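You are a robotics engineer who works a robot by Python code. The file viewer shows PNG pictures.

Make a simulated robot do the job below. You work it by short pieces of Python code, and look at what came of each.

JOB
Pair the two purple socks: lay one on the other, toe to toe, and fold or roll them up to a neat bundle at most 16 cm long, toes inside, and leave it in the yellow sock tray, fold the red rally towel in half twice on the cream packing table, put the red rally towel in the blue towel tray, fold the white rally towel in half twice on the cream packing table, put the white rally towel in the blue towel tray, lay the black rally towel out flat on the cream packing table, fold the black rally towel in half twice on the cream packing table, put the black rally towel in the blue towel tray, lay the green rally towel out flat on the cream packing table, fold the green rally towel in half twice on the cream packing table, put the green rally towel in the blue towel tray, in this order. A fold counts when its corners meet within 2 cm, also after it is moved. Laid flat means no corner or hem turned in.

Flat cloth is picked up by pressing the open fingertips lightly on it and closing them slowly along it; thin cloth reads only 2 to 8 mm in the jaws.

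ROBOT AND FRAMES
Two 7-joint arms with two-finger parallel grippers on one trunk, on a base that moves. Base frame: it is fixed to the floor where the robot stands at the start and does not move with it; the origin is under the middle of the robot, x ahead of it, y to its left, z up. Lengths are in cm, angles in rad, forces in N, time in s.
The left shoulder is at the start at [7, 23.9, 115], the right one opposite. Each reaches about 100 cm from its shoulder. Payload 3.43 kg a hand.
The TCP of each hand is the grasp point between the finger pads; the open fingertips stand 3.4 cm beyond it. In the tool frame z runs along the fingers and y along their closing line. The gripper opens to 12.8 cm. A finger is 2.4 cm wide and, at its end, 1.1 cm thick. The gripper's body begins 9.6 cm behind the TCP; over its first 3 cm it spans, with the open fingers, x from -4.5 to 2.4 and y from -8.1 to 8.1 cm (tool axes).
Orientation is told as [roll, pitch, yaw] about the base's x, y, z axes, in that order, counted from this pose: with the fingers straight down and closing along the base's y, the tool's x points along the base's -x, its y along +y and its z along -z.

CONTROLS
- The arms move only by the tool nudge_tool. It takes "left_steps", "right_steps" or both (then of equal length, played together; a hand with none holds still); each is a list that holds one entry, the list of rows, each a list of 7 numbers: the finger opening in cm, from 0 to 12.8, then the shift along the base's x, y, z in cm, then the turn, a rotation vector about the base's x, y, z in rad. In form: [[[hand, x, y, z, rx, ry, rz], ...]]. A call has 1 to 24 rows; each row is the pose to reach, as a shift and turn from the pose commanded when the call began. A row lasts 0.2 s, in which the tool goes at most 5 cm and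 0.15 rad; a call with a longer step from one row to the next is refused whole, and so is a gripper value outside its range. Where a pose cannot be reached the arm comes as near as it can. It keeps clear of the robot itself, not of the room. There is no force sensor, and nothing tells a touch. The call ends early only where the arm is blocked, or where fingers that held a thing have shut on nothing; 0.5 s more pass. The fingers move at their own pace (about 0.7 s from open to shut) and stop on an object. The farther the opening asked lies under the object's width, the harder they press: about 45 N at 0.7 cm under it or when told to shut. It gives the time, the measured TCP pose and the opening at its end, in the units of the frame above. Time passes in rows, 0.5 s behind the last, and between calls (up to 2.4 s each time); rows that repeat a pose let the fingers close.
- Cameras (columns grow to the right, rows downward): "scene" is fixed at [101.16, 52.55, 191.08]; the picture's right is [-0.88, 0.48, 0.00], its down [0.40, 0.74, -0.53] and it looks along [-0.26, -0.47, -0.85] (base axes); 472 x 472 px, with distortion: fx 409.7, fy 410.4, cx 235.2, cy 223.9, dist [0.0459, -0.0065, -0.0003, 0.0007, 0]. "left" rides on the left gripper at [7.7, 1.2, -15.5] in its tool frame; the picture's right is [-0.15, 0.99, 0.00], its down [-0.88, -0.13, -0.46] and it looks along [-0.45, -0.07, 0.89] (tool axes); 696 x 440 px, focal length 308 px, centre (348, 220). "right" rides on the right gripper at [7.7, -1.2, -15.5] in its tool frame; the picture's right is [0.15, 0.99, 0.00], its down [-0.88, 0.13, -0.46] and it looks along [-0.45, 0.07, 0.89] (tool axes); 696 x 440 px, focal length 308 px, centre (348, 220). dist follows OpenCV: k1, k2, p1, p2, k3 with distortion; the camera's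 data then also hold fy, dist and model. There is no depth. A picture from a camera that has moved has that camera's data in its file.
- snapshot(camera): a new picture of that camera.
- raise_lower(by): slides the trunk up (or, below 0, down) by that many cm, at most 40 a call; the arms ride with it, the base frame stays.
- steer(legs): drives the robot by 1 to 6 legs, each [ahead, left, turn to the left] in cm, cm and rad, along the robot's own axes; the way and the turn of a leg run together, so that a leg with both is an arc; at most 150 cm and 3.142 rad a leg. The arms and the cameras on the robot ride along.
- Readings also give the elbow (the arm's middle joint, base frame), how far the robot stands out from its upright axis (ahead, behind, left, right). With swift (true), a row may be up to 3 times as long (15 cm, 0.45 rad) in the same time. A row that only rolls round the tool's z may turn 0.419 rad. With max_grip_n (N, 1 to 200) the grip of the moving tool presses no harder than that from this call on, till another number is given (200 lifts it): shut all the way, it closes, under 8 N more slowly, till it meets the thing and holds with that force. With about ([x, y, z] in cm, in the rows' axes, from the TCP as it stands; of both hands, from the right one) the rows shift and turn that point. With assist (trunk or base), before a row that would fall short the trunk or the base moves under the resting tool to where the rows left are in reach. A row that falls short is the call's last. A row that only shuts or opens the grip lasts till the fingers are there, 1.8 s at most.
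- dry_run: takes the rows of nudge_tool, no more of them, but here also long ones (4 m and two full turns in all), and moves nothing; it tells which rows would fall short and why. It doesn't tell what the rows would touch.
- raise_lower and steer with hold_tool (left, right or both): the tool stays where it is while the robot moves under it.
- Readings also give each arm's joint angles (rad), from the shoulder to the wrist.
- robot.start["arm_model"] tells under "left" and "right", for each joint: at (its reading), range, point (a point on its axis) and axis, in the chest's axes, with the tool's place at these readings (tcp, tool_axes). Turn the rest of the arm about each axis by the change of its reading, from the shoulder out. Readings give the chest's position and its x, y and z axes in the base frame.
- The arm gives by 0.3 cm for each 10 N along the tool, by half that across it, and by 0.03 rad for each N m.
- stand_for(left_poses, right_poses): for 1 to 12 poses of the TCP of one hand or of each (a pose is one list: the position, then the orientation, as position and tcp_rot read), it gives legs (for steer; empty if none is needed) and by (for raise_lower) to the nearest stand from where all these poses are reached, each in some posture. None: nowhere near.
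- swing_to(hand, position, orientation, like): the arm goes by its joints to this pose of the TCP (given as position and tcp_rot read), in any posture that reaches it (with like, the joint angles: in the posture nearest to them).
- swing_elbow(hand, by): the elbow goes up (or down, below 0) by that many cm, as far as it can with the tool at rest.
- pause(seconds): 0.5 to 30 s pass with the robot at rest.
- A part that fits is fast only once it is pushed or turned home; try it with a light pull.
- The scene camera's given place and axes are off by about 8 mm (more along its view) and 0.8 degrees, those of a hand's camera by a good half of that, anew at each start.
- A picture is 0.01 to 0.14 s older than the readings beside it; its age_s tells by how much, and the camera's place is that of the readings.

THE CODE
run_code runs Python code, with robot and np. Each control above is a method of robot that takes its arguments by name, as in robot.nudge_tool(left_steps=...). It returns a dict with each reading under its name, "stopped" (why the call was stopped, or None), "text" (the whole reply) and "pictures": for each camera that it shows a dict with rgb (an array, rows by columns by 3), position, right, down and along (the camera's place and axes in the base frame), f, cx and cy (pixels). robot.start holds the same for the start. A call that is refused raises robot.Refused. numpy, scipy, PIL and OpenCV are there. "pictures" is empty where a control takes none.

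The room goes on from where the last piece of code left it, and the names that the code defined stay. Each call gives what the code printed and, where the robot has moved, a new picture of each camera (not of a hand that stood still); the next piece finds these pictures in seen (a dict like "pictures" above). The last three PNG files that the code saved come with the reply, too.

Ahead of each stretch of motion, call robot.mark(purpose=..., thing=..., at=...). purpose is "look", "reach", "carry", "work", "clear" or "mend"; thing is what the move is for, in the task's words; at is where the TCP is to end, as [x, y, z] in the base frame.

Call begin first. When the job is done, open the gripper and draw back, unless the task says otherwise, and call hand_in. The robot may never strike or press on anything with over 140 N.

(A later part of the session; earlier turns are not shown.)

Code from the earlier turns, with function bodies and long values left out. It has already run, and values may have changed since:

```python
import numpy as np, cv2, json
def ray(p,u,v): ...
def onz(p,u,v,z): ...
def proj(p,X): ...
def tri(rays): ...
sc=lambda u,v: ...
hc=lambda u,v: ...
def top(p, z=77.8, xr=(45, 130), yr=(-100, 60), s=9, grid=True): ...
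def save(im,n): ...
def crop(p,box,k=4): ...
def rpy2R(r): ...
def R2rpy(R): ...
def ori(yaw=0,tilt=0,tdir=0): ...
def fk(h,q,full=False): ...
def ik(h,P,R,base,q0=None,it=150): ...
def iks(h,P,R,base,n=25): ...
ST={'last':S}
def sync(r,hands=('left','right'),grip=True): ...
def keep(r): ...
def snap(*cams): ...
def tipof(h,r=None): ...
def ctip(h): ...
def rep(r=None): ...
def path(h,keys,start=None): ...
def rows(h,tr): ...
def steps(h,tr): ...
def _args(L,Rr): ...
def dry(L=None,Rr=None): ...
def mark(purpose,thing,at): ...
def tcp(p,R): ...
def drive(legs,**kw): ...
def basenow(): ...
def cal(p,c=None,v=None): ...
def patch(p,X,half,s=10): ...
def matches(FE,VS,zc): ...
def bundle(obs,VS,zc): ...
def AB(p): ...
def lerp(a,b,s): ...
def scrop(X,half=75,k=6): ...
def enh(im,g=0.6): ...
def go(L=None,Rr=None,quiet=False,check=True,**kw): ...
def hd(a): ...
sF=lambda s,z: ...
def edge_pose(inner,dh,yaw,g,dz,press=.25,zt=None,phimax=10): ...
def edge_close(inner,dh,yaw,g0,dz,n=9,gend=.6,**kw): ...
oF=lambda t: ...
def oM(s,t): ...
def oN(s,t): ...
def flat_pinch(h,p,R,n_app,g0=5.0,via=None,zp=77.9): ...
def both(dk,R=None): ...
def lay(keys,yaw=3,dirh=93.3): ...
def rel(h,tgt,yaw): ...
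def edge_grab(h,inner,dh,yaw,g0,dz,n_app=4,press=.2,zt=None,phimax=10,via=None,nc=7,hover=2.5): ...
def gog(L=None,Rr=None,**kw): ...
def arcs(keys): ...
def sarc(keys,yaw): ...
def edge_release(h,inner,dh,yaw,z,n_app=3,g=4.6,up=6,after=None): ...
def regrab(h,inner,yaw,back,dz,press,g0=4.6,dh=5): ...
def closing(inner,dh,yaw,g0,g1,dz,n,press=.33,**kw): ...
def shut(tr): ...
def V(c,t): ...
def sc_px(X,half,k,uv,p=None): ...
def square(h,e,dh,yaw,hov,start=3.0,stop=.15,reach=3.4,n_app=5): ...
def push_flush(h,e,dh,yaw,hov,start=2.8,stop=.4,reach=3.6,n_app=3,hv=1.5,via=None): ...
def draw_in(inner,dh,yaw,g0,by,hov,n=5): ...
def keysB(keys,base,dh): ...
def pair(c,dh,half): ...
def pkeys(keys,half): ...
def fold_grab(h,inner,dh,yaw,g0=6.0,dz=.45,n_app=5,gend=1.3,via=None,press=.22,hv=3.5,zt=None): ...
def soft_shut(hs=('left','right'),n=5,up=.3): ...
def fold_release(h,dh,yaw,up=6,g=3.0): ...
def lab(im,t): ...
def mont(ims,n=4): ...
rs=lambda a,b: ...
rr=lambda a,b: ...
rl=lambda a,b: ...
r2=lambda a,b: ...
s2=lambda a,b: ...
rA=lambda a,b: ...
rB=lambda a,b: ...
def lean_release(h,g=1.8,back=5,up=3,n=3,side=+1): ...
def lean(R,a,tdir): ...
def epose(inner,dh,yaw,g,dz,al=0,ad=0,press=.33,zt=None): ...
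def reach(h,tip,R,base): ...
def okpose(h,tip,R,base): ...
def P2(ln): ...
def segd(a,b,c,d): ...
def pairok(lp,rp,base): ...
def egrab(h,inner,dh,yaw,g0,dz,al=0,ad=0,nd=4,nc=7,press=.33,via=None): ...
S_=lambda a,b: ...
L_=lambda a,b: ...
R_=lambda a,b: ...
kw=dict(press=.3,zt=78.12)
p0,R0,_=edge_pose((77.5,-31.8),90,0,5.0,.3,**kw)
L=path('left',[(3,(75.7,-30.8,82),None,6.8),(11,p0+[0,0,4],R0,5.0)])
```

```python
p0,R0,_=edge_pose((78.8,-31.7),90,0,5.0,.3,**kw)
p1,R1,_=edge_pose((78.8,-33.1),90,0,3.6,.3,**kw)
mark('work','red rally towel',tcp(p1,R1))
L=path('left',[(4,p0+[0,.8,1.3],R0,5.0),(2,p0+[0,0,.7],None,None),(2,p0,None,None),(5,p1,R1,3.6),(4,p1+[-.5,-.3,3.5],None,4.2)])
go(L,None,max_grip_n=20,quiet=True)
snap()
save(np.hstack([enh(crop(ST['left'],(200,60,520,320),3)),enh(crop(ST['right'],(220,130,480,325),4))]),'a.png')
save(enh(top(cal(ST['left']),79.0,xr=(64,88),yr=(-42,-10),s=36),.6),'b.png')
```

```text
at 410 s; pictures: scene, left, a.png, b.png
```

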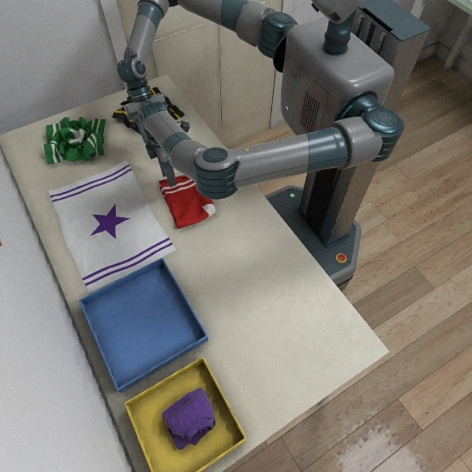

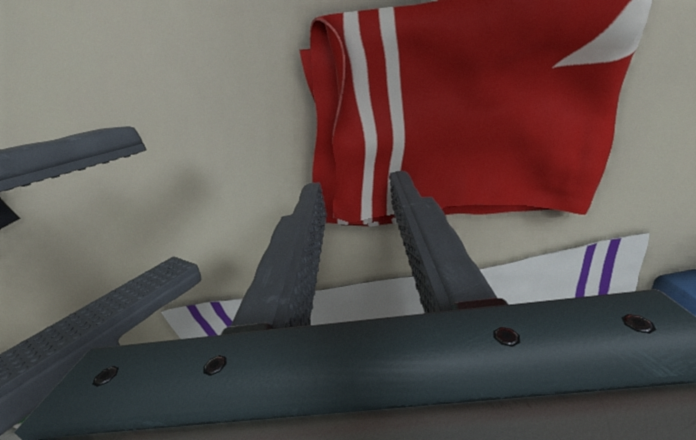

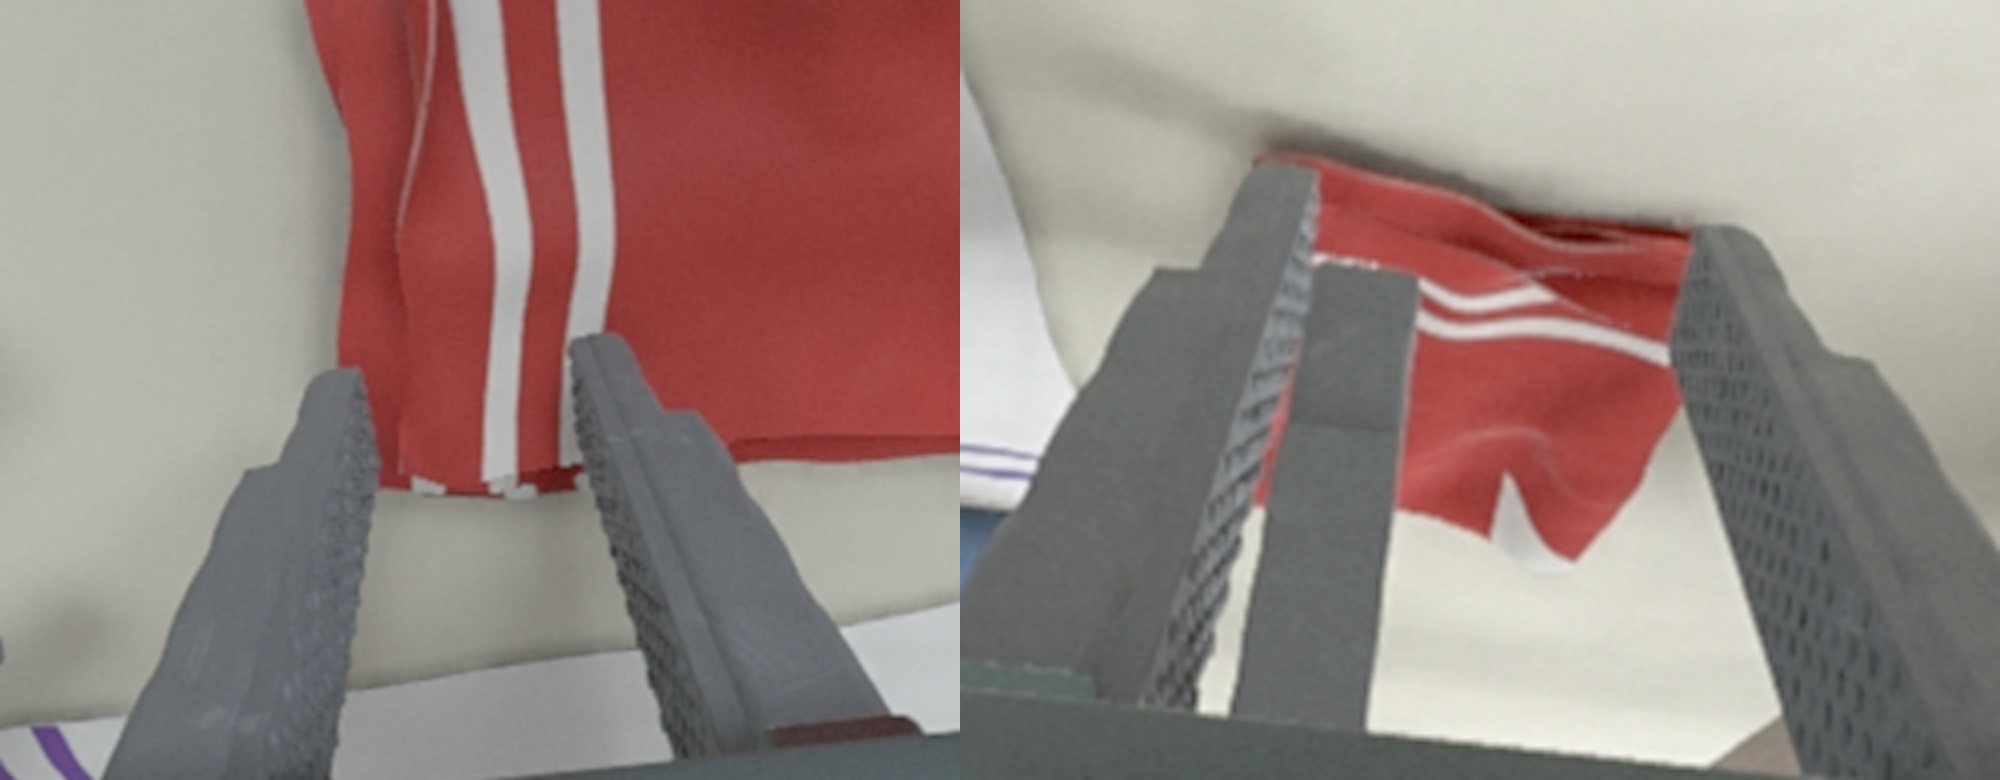

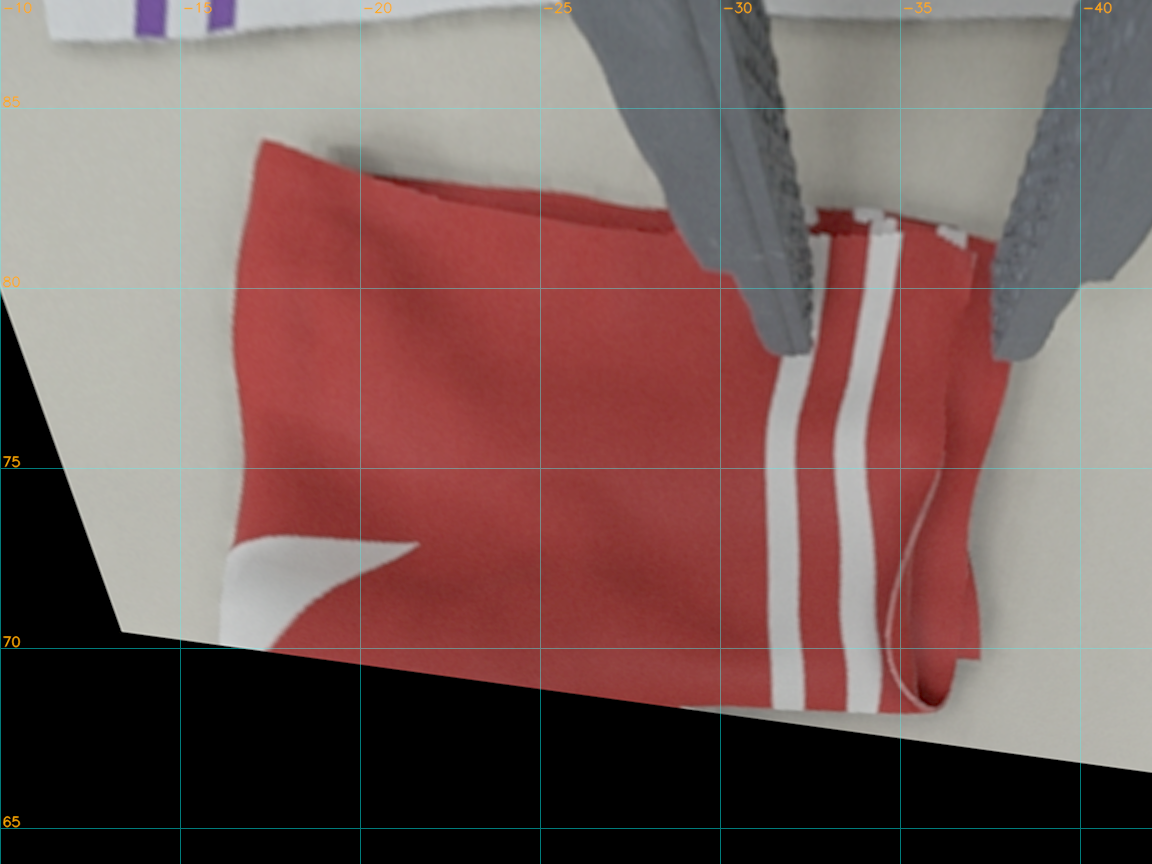

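```python
p0,R0,_=edge_pose((79.8,-33.1),90,0,5.0,.33,**kw)
p1,R1,_=edge_pose((79.8,-34.45),90,0,3.65,.33,**kw)
mark('mend','red rally towel',tcp(p1,R1))
L=path('left',[(3,p0+[0,0,1.6],R0,5.0),(3,p0,None,None),(5,p1,R1,3.65),(3,p1+[0,0,2.5],None,3.8),(4,(76.5,-36.8,82.3),None,6.0)])
go(L,None,max_grip_n=20,quiet=True)
snap()
save(np.hstack([enh(crop(ST['left'],(200,60,520,320),3)),enh(crop(ST['right'],(220,130,480,325),4))]),'a.png')
save(enh(top(cal(ST['left']),78.8,xr=(64,88),yr=(-42,-10),s=36),.6),'b.png')
```

```text
at 414 s; pictures: scene, left, a.png, b.png
```

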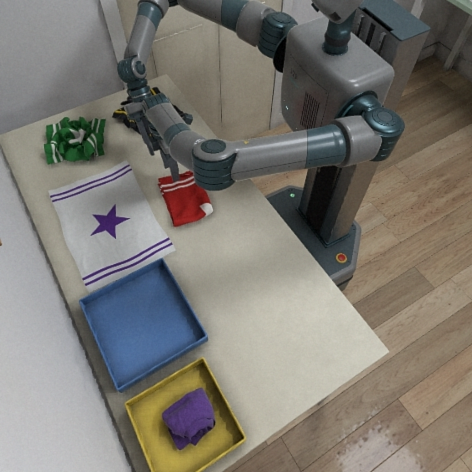

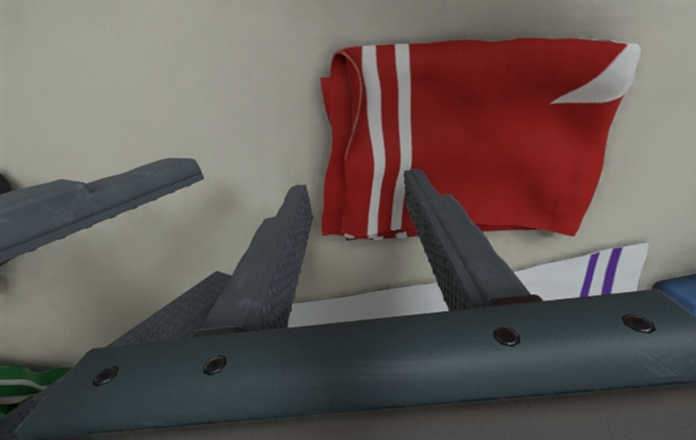

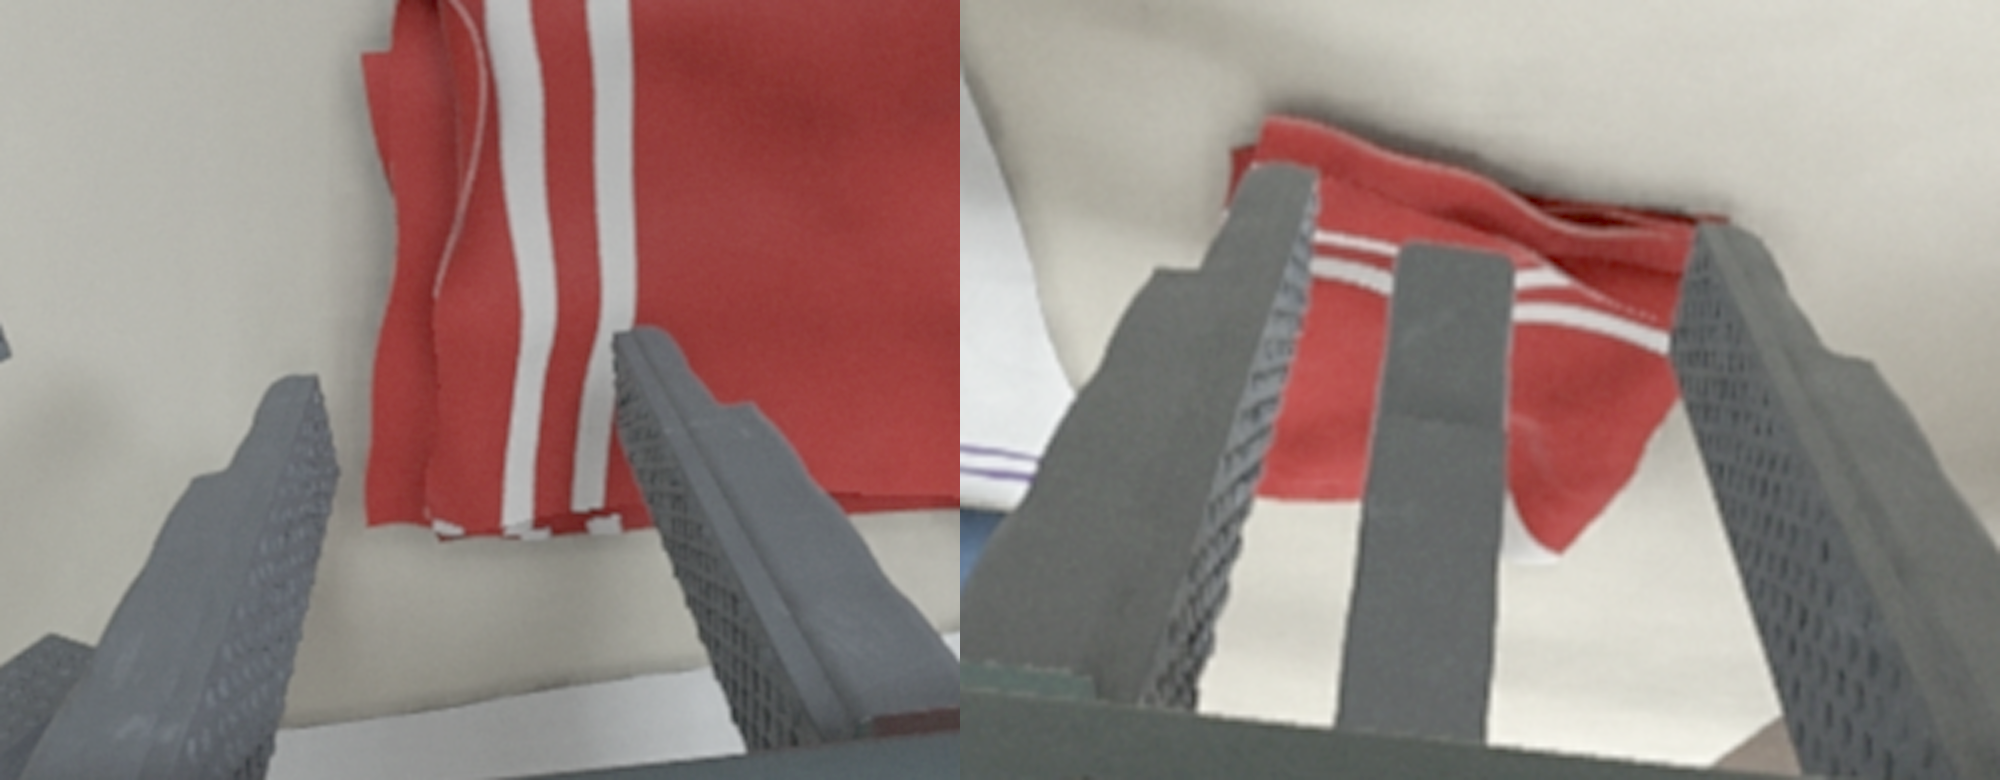

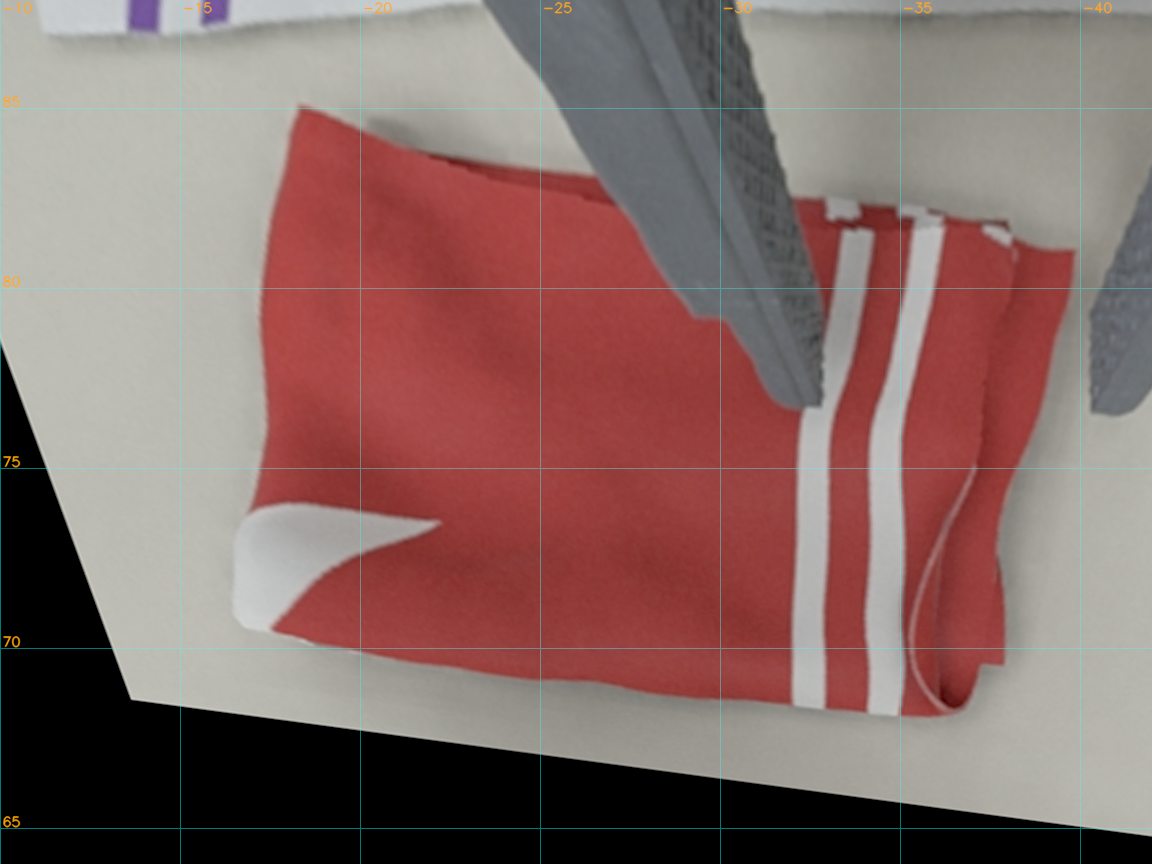

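```python
mark('reach','red rally towel',(76.5,-34.3,81.3))
P=lambda g:epose((76.5,-34.0),88,-2,g,.36)
p0,R0,_=P(6.2)
L=path('left',[(2,p0+[0,0,2.3],R0,6.2),(3,p0,None,None)])+[P(g) for g in np.linspace(6.2,1.1,9)[1:]]
go(L,None,max_grip_n=20)
snap()
save(np.hstack([enh(crop(ST['left'],(200,20,520,280),3)),enh(crop(ST['right'],(220,130,480,325),4))]),'a.png')
save(enh(scrop((76,-30,79),30,14),.6),'b.png')
```

```text
t 417.2 stopped None base [25.55, -20.82, 0.001] chest z 114.18
  left tip [ 76.43 -35.06  78.37] err [-0.05 -0.44  0.45] [-0.019  0.001 -0.003] grip 2.67 q [ 1.61 -0.14 -1.87  1.49  1.64 -1.41  1.58] elb [74.1, -6.2, 115.0]
  right tip [ 75.91 -45.16  85.04] err [-0.1  -0.17  0.03] [ 0.005 -0.004  0.   ] grip 5.94 q [ 1.76  1.16 -2.01  2.03  2.03 -0.87 -0.96] elb [51.9, -82.9, 116.6]
at 418 s; pictures: scene, left, a.png, b.png
```

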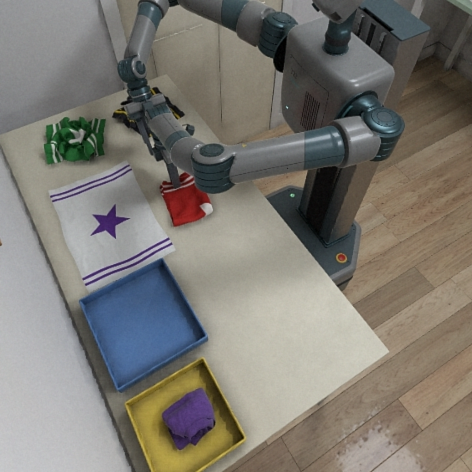

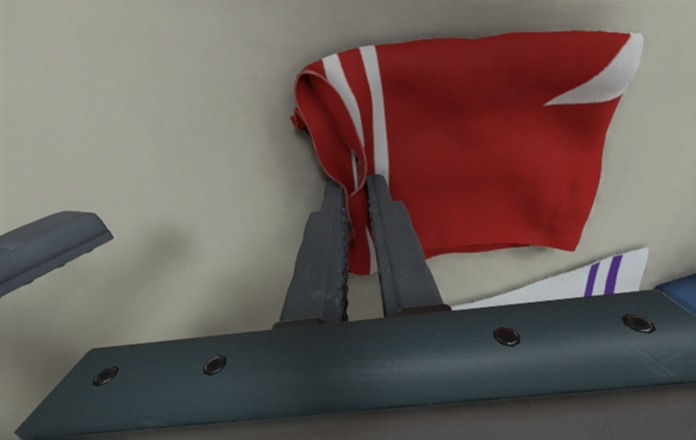

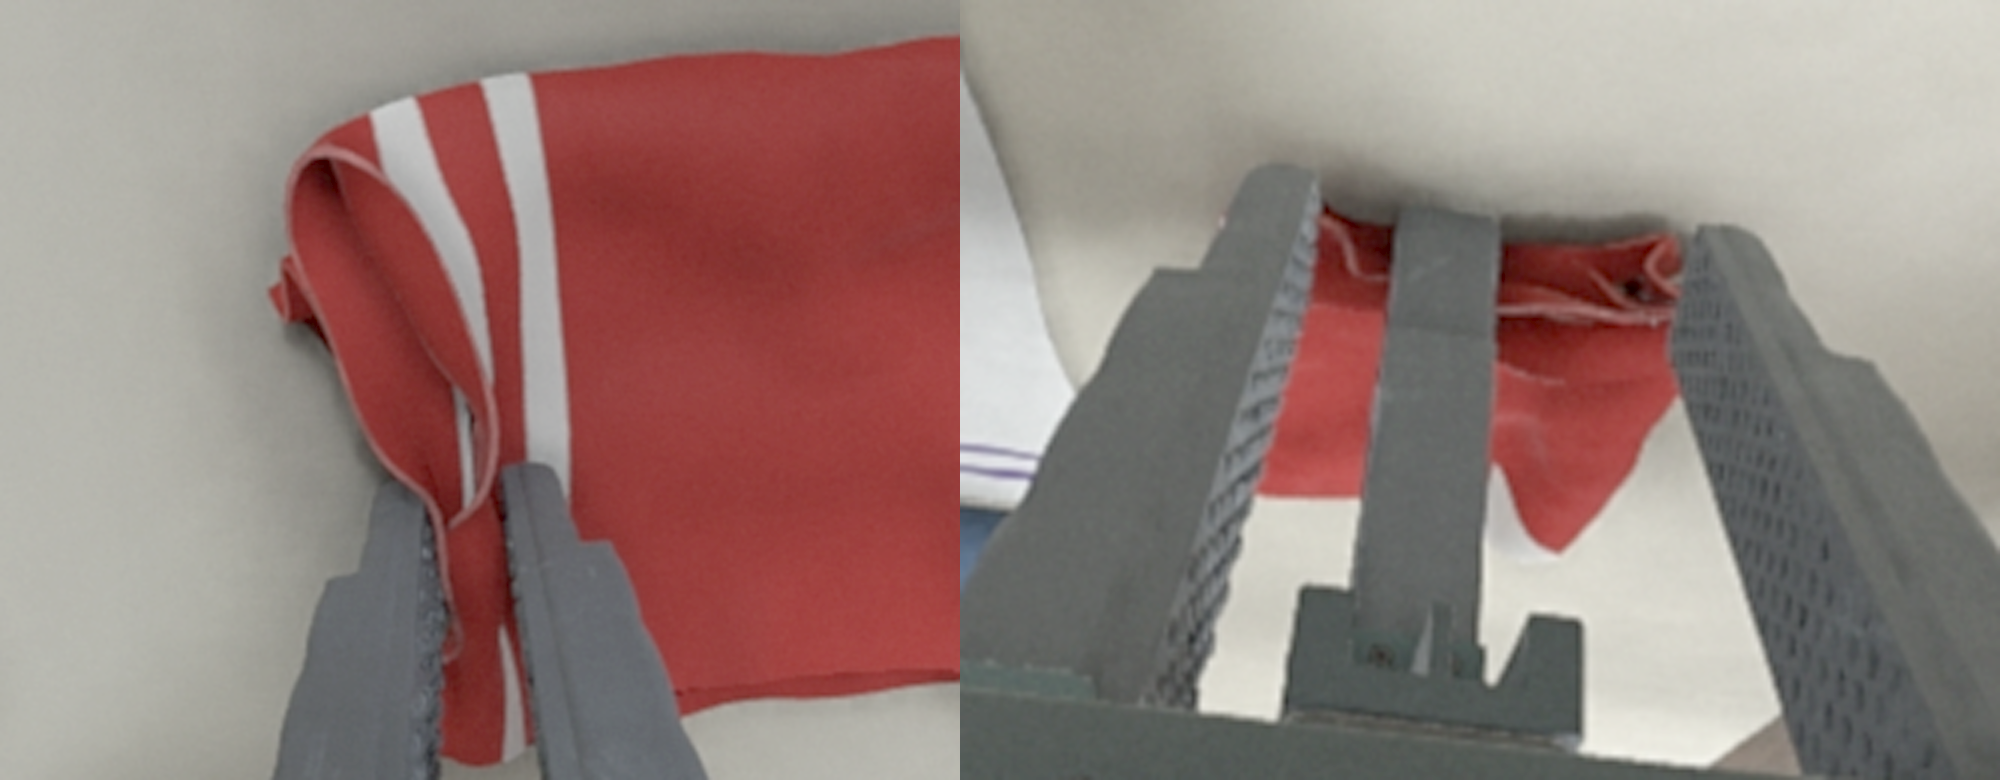

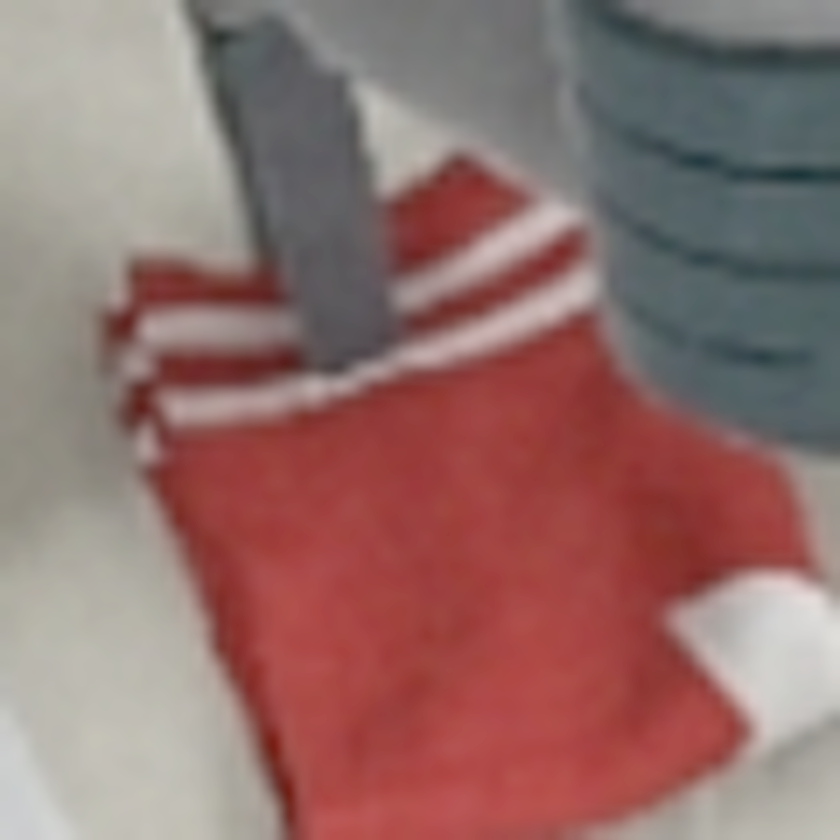

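```python
mark('carry','red rally towel',(76.5,-32,90))
p=ctip('left');Rv=ori(-2)
L=path('left',[(2,p+[0,.1,.3],None,0.6),(1,p+[0,.15,.35],None,0.0),(2,p+[0,.15,.5],None,0.0),(6,(76.5,-32.5,85.5),Rv,0.0)])
go(L,None,max_grip_n=20)
snap()
save(np.hstack([enh(crop(ST['left'],(200,20,520,280),3)),enh(crop(ST['right'],(220,130,480,325),4))]),'a.png')
save(enh(scrop((76,-30,81),30,14),.6),'b.png')
```

```text
t 421.0 stopped None base [25.55, -20.81, 0.001] chest z 114.28
  left tip [ 76.5  -32.55  85.5 ] err [ 0.01 -0.05  0.  ] [ 0.     0.004 -0.003] grip 0.96 q [ 1.69  0.02 -1.76  1.67  1.67 -1.37  1.59] elb [74.8, 0.9, 118.9]
  right tip [ 75.93 -45.13  85.03] err [-0.07 -0.14  0.02] [ 0.005 -0.002  0.001] grip 5.94 q [ 1.76  1.16 -2.01  2.03  2.03 -0.87 -0.96] elb [51.9, -82.9, 116.7]
at 421 s; pictures: scene, left, a.png, b.png
```

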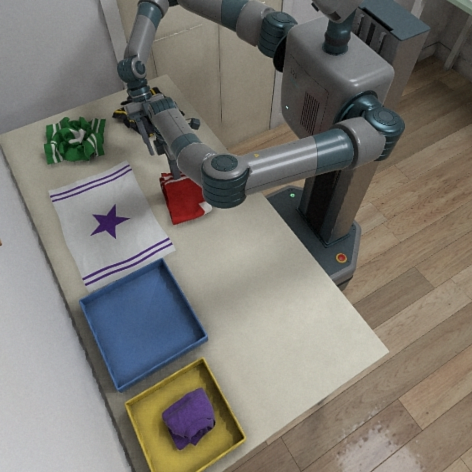

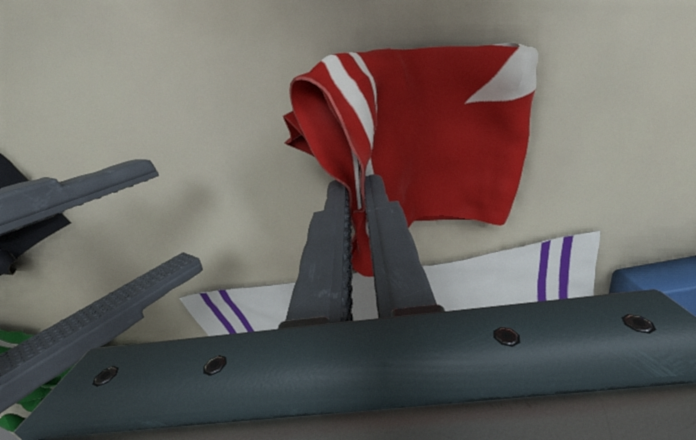

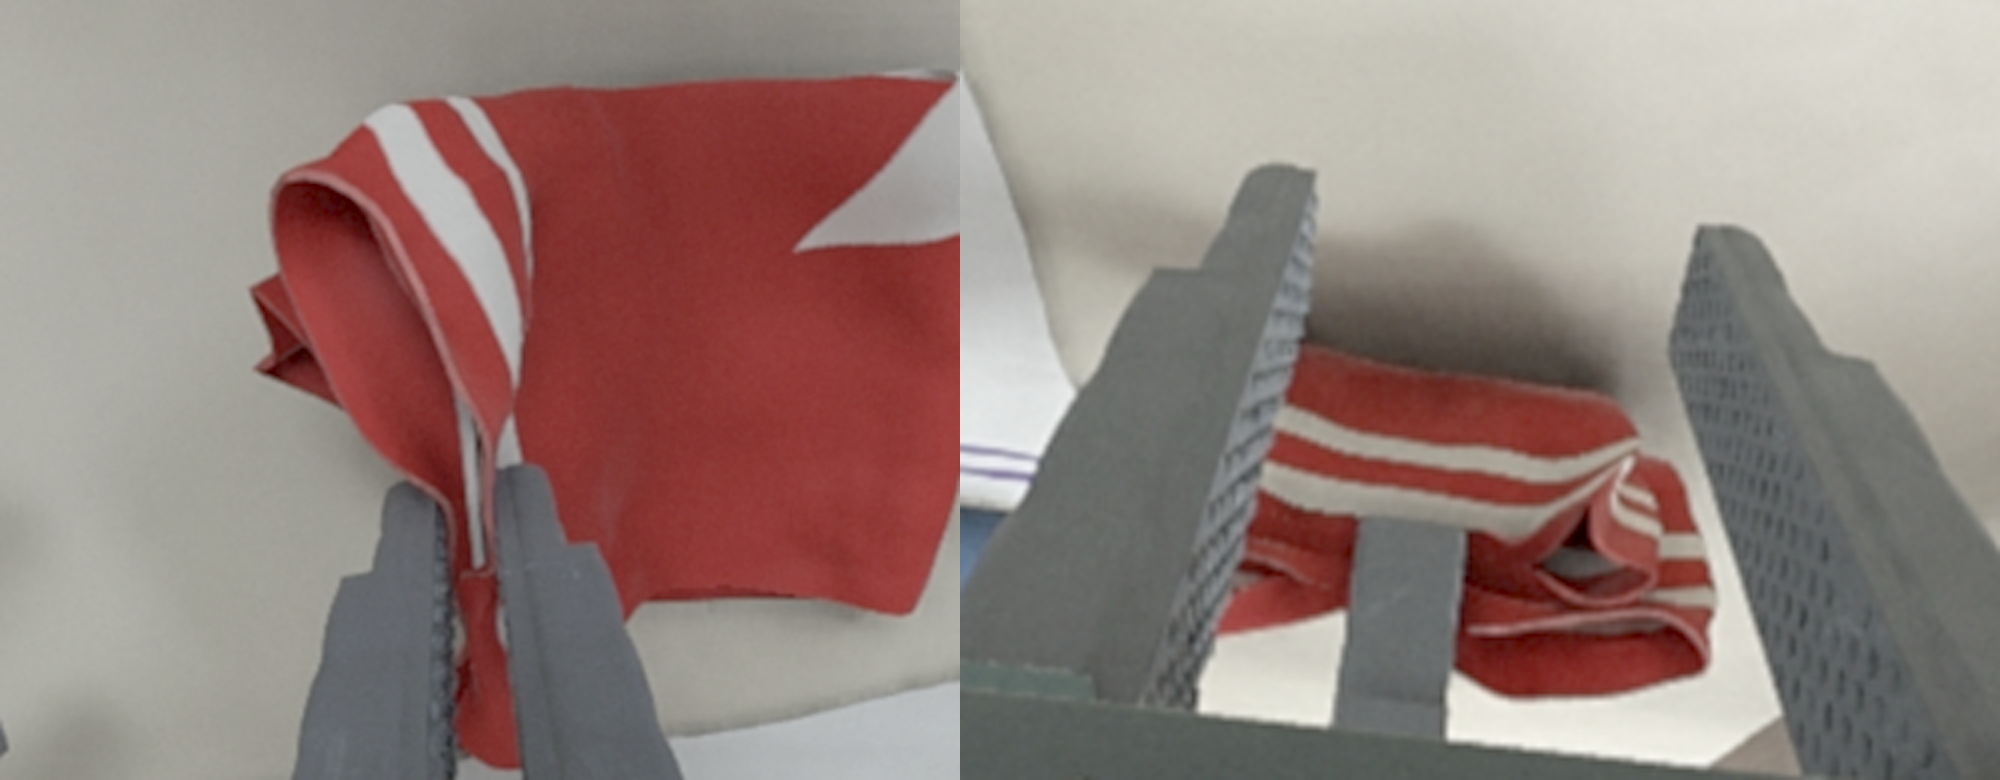

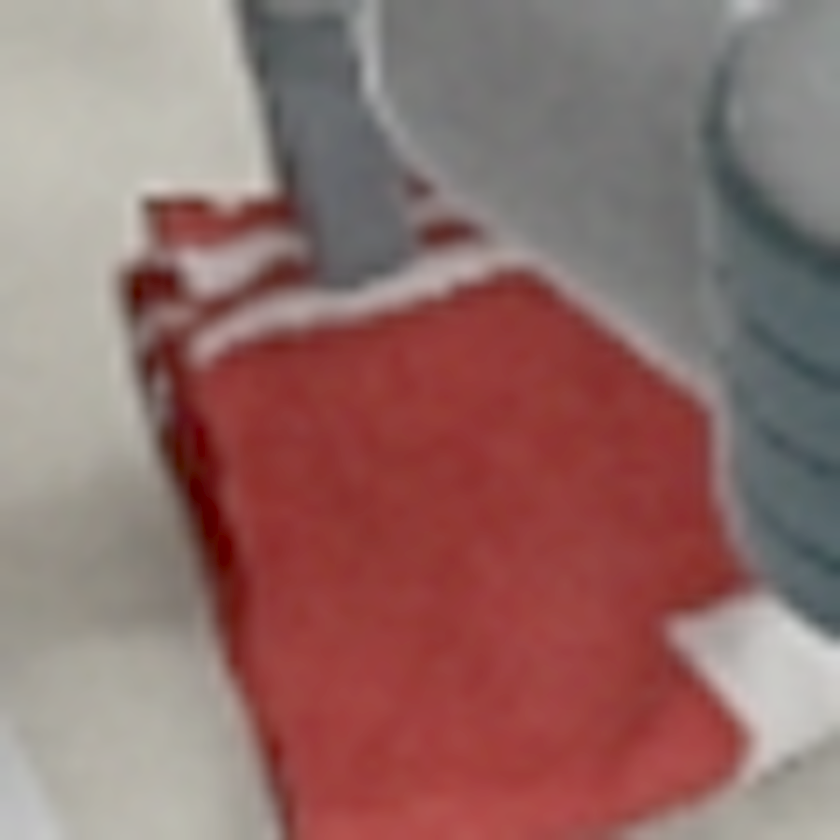

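```python
mark('carry','red rally towel',(111.5,11.5,104))
L=path('left',[(5,(78,-24,97),ori(-8,5,80),None),(6,(92,-6,104),ori(-42,14,40),None),(8,(113,12,101),ori(-83,26,5),None),(1,None,None,None)])
print(steps('left',L))
go(L,None,max_grip_n=20)
snap()
save(enh(cv2.resize(ST['left']['rgb'],None,fx=2,fy=2,interpolation=cv2.INTER_CUBIC)),'a.png')
save(enh(scrop((108,8,88),70,7),.7),'b.png')
```

```text
(np.float64(4.56), 0.102)
t 425.6 stopped None base [25.55, -20.82, 0.001] chest z 114.19
  left tip [113.01  12.02 100.98] err [ 0.01  0.01 -0.02] [ 0.005  0.    -0.002] grip 0.6 q [ 1.78  0.56 -1.68  1.03  1.47 -1.28 -0.96] elb [69.3, 23.1, 121.8]
  right tip [ 75.93 -45.1   85.04] err [-0.07 -0.11  0.03] [ 0.005 -0.002  0.001] grip 5.94 q [ 1.76  1.16 -2.01  2.03  2.03 -0.87 -0.96] elb [51.8, -83.0, 116.6]
at 426 s; pictures: scene, left, a.png, b.png
```

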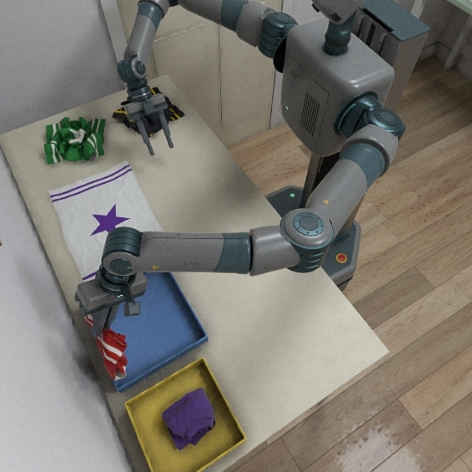

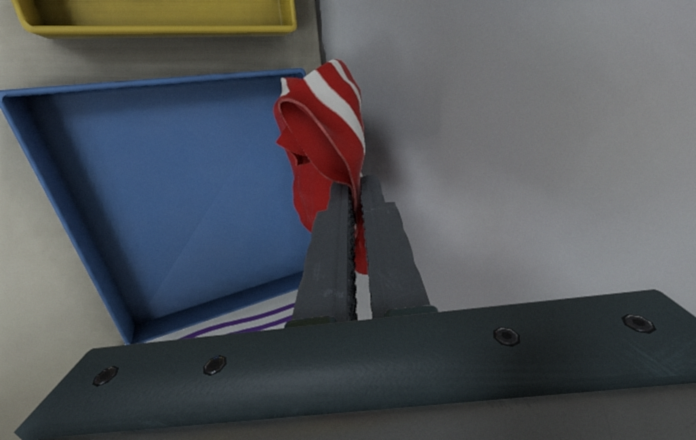

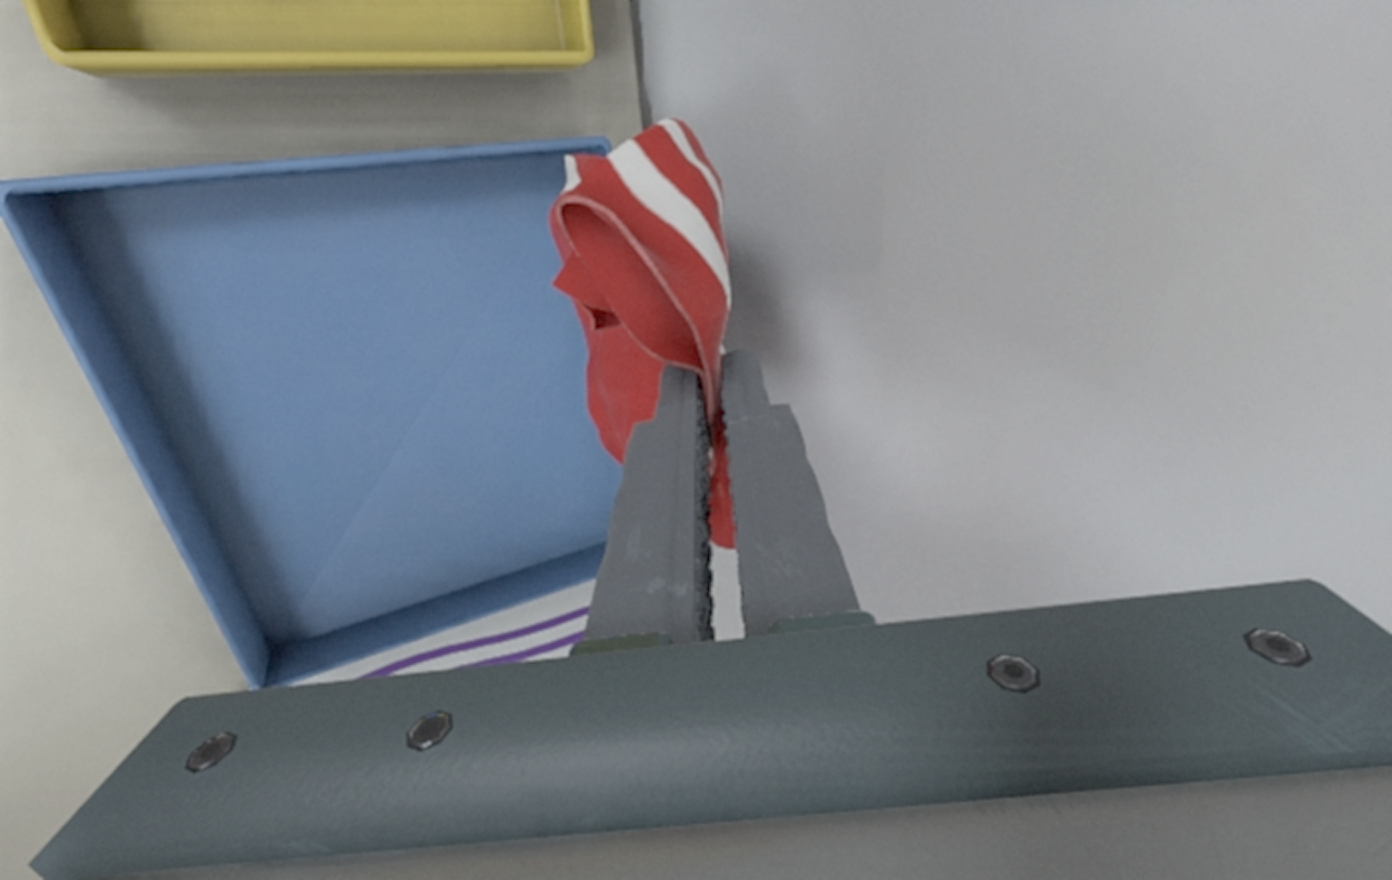

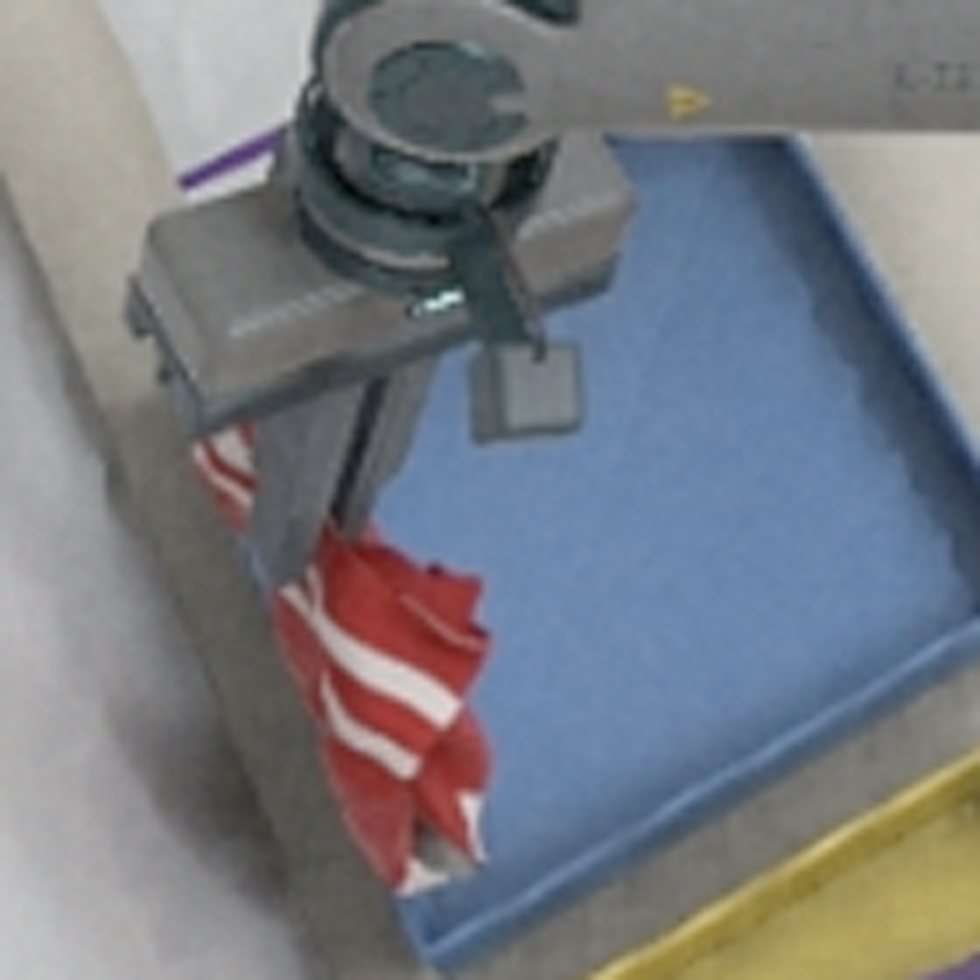

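```python
ps=cal(ST['scene']);pl=cal(ST['left'])
u0,v0=proj(ps,(108,8,88));u0=int(np.clip(u0,70,402))-70;v0=int(np.clip(v0,70,402))-70
S_=lambda a,b:ray(ps,u0+a/7-.43,v0+b/7-.43)
L_=lambda a,b:ray(pl,a/2-.25,b/2-.25)
print('near white',tri([S_(484,858),L_(566,156)]))
for z in (83,85):
    o,d=S_(398,892);print((o+d*(z-o[2])/d[2]).round(1))
print('rim FL',tri([S_(432,965),L_(606,141)]))
for n,q,z in [('rim NL in',(8,196),82.3),('rim NR in',(262,684),82.3),('rim FL in',(603,152),82.3),('floor NL',(58,194),78.4),('floor NR',(270,642),78.4),('floor R',(606,540),78.4),('floor L',(520,160),78.4)]:
    o,d=L_(*q);print(n,(o+d*(z-o[2])/d[2]).round(1))
```

```text
near white (array([113.05868205,  19.12211936,  86.42541529]), [0.02, 0.02])
[116.5  17.7  83. ]
[116.2  18.3  85. ]
rim FL (array([116.67373405,  19.94775163,  81.2480161 ]), [0.17, 0.17])
rim NL in [91.5 18.4 82.3]
rim NR in [92.6 -8.2 82.3]
rim FL in [116.3  19.3  82.3]
floor NL [91.7 18.4 78.4]
floor NR [92.6 -8.2 78.4]
floor R [115.   -7.7  78.4]
floor L [112.5  19.1  78.4]
at 426 s; pictures: none, as the robot has not moved
```

```python
mark('carry','red rally towel',(95,10.3,83.3))
Rq=lambda ln:ori(-85,ln,3)
L=path('left',[(4,(111.5,10.9,97.6),Rq(26),None),(3,(109,10.8,94.2),Rq(27),None),(5,(102.3,10.5,87),Rq(28),None),(6,(96.2,10.2,80.3),Rq(24),None)])
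go(L,None,max_grip_n=20)
snap()
save(enh(cv2.resize(ST['left']['rgb'],None,fx=2,fy=2,interpolation=cv2.INTER_CUBIC)),'a.png')
save(enh(top(cal(ST['scene']),79.3,xr=(86,122),yr=(-12,24),s=28),.7),'b.png')
```

```text
t 430.7 stopped None base [25.55, -20.82, 0.001] chest z 114.13
  left tip [96.15 10.22 80.3 ] err [-0.04  0.01  0.  ] [ 0.004  0.004 -0.   ] grip 0.63 q [ 1.57  0.86 -1.81  1.77  1.13 -1.12 -0.44] elb [62.4, 33.6, 113.2]
  right tip [ 75.92 -45.07  85.05] err [-0.08 -0.08  0.04] [ 0.005 -0.002  0.001] grip 5.94 q [ 1.76  1.16 -2.01  2.03  2.03 -0.87 -0.96] elb [51.8, -82.9, 116.5]
at 431 s; pictures: scene, left, a.png, b.png
```

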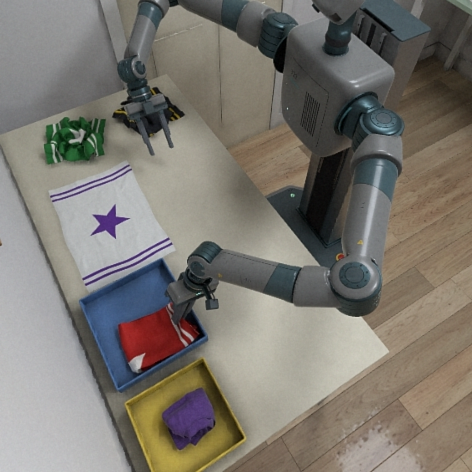

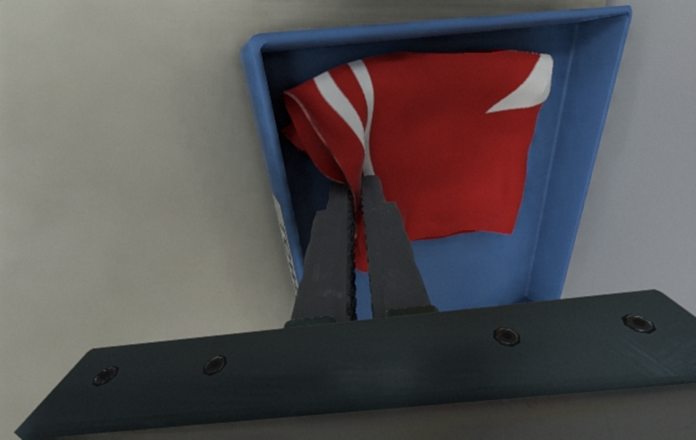

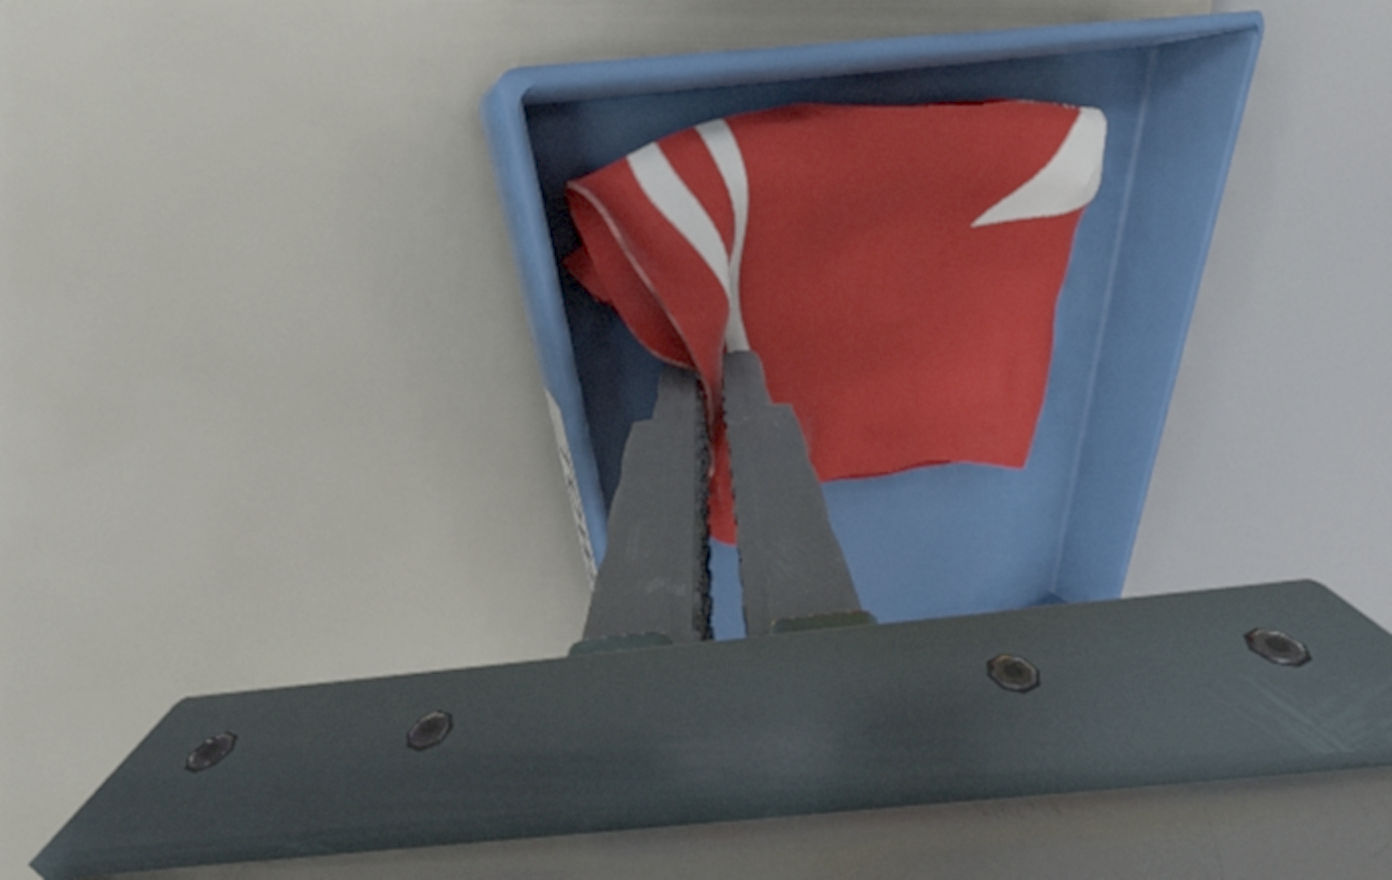

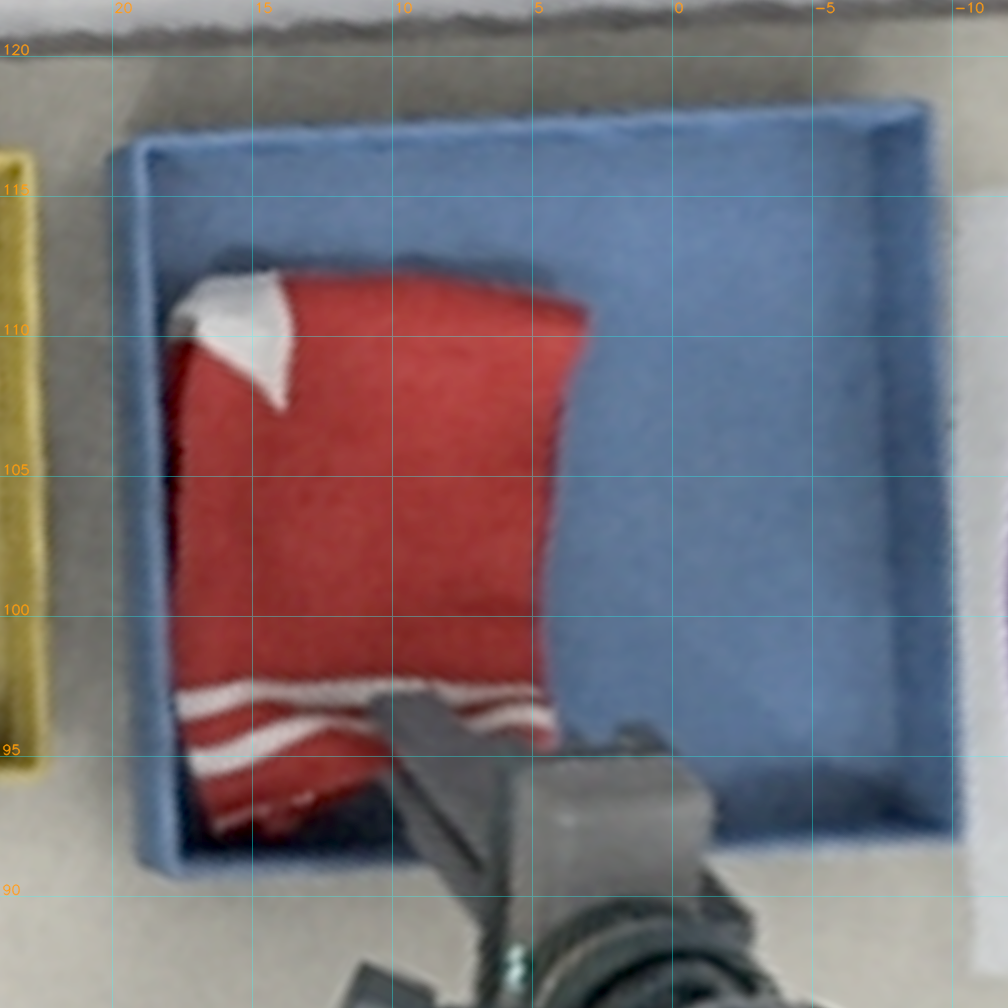

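```python
mark('clear','red rally towel',(94,7,92))
L=path('left',lean_release('left',g=2.4,back=4,up=2)+[(5,(95,5,89),ori(-85,5,3),5)])
go(L,None)
snap()
save(enh(crop(ST['left'],(230,0,560,260),4),.55),'a.png')
save(enh(top(cal(ST['left']),79.3,xr=(88,118),yr=(-4,22),s=36),.55),'b.png')
save(enh(top(cal(ST['scene']),79.3,xr=(88,118),yr=(-4,22),s=36),.6),'c.png')
```

```text
t 433.7 stopped None base [25.55, -20.82, 0.001] chest z 114.25
  left tip [94.99  4.95 88.99] err [-0.   -0.05 -0.01] [ 0.001  0.    -0.001] grip 5.04 q [ 1.71  0.68 -1.75  1.53  1.61 -1.43 -0.65] elb [67.2, 27.5, 118.7]
  right tip [ 75.93 -45.07  85.02] err [-0.07 -0.08  0.01] [ 0.005 -0.002  0.001] grip 5.94 q [ 1.76  1.16 -2.01  2.03  2.03 -0.87 -0.96] elb [51.8, -82.9, 116.6]
at 434 s; pictures: scene, left, a.png, b.png, c.png
```

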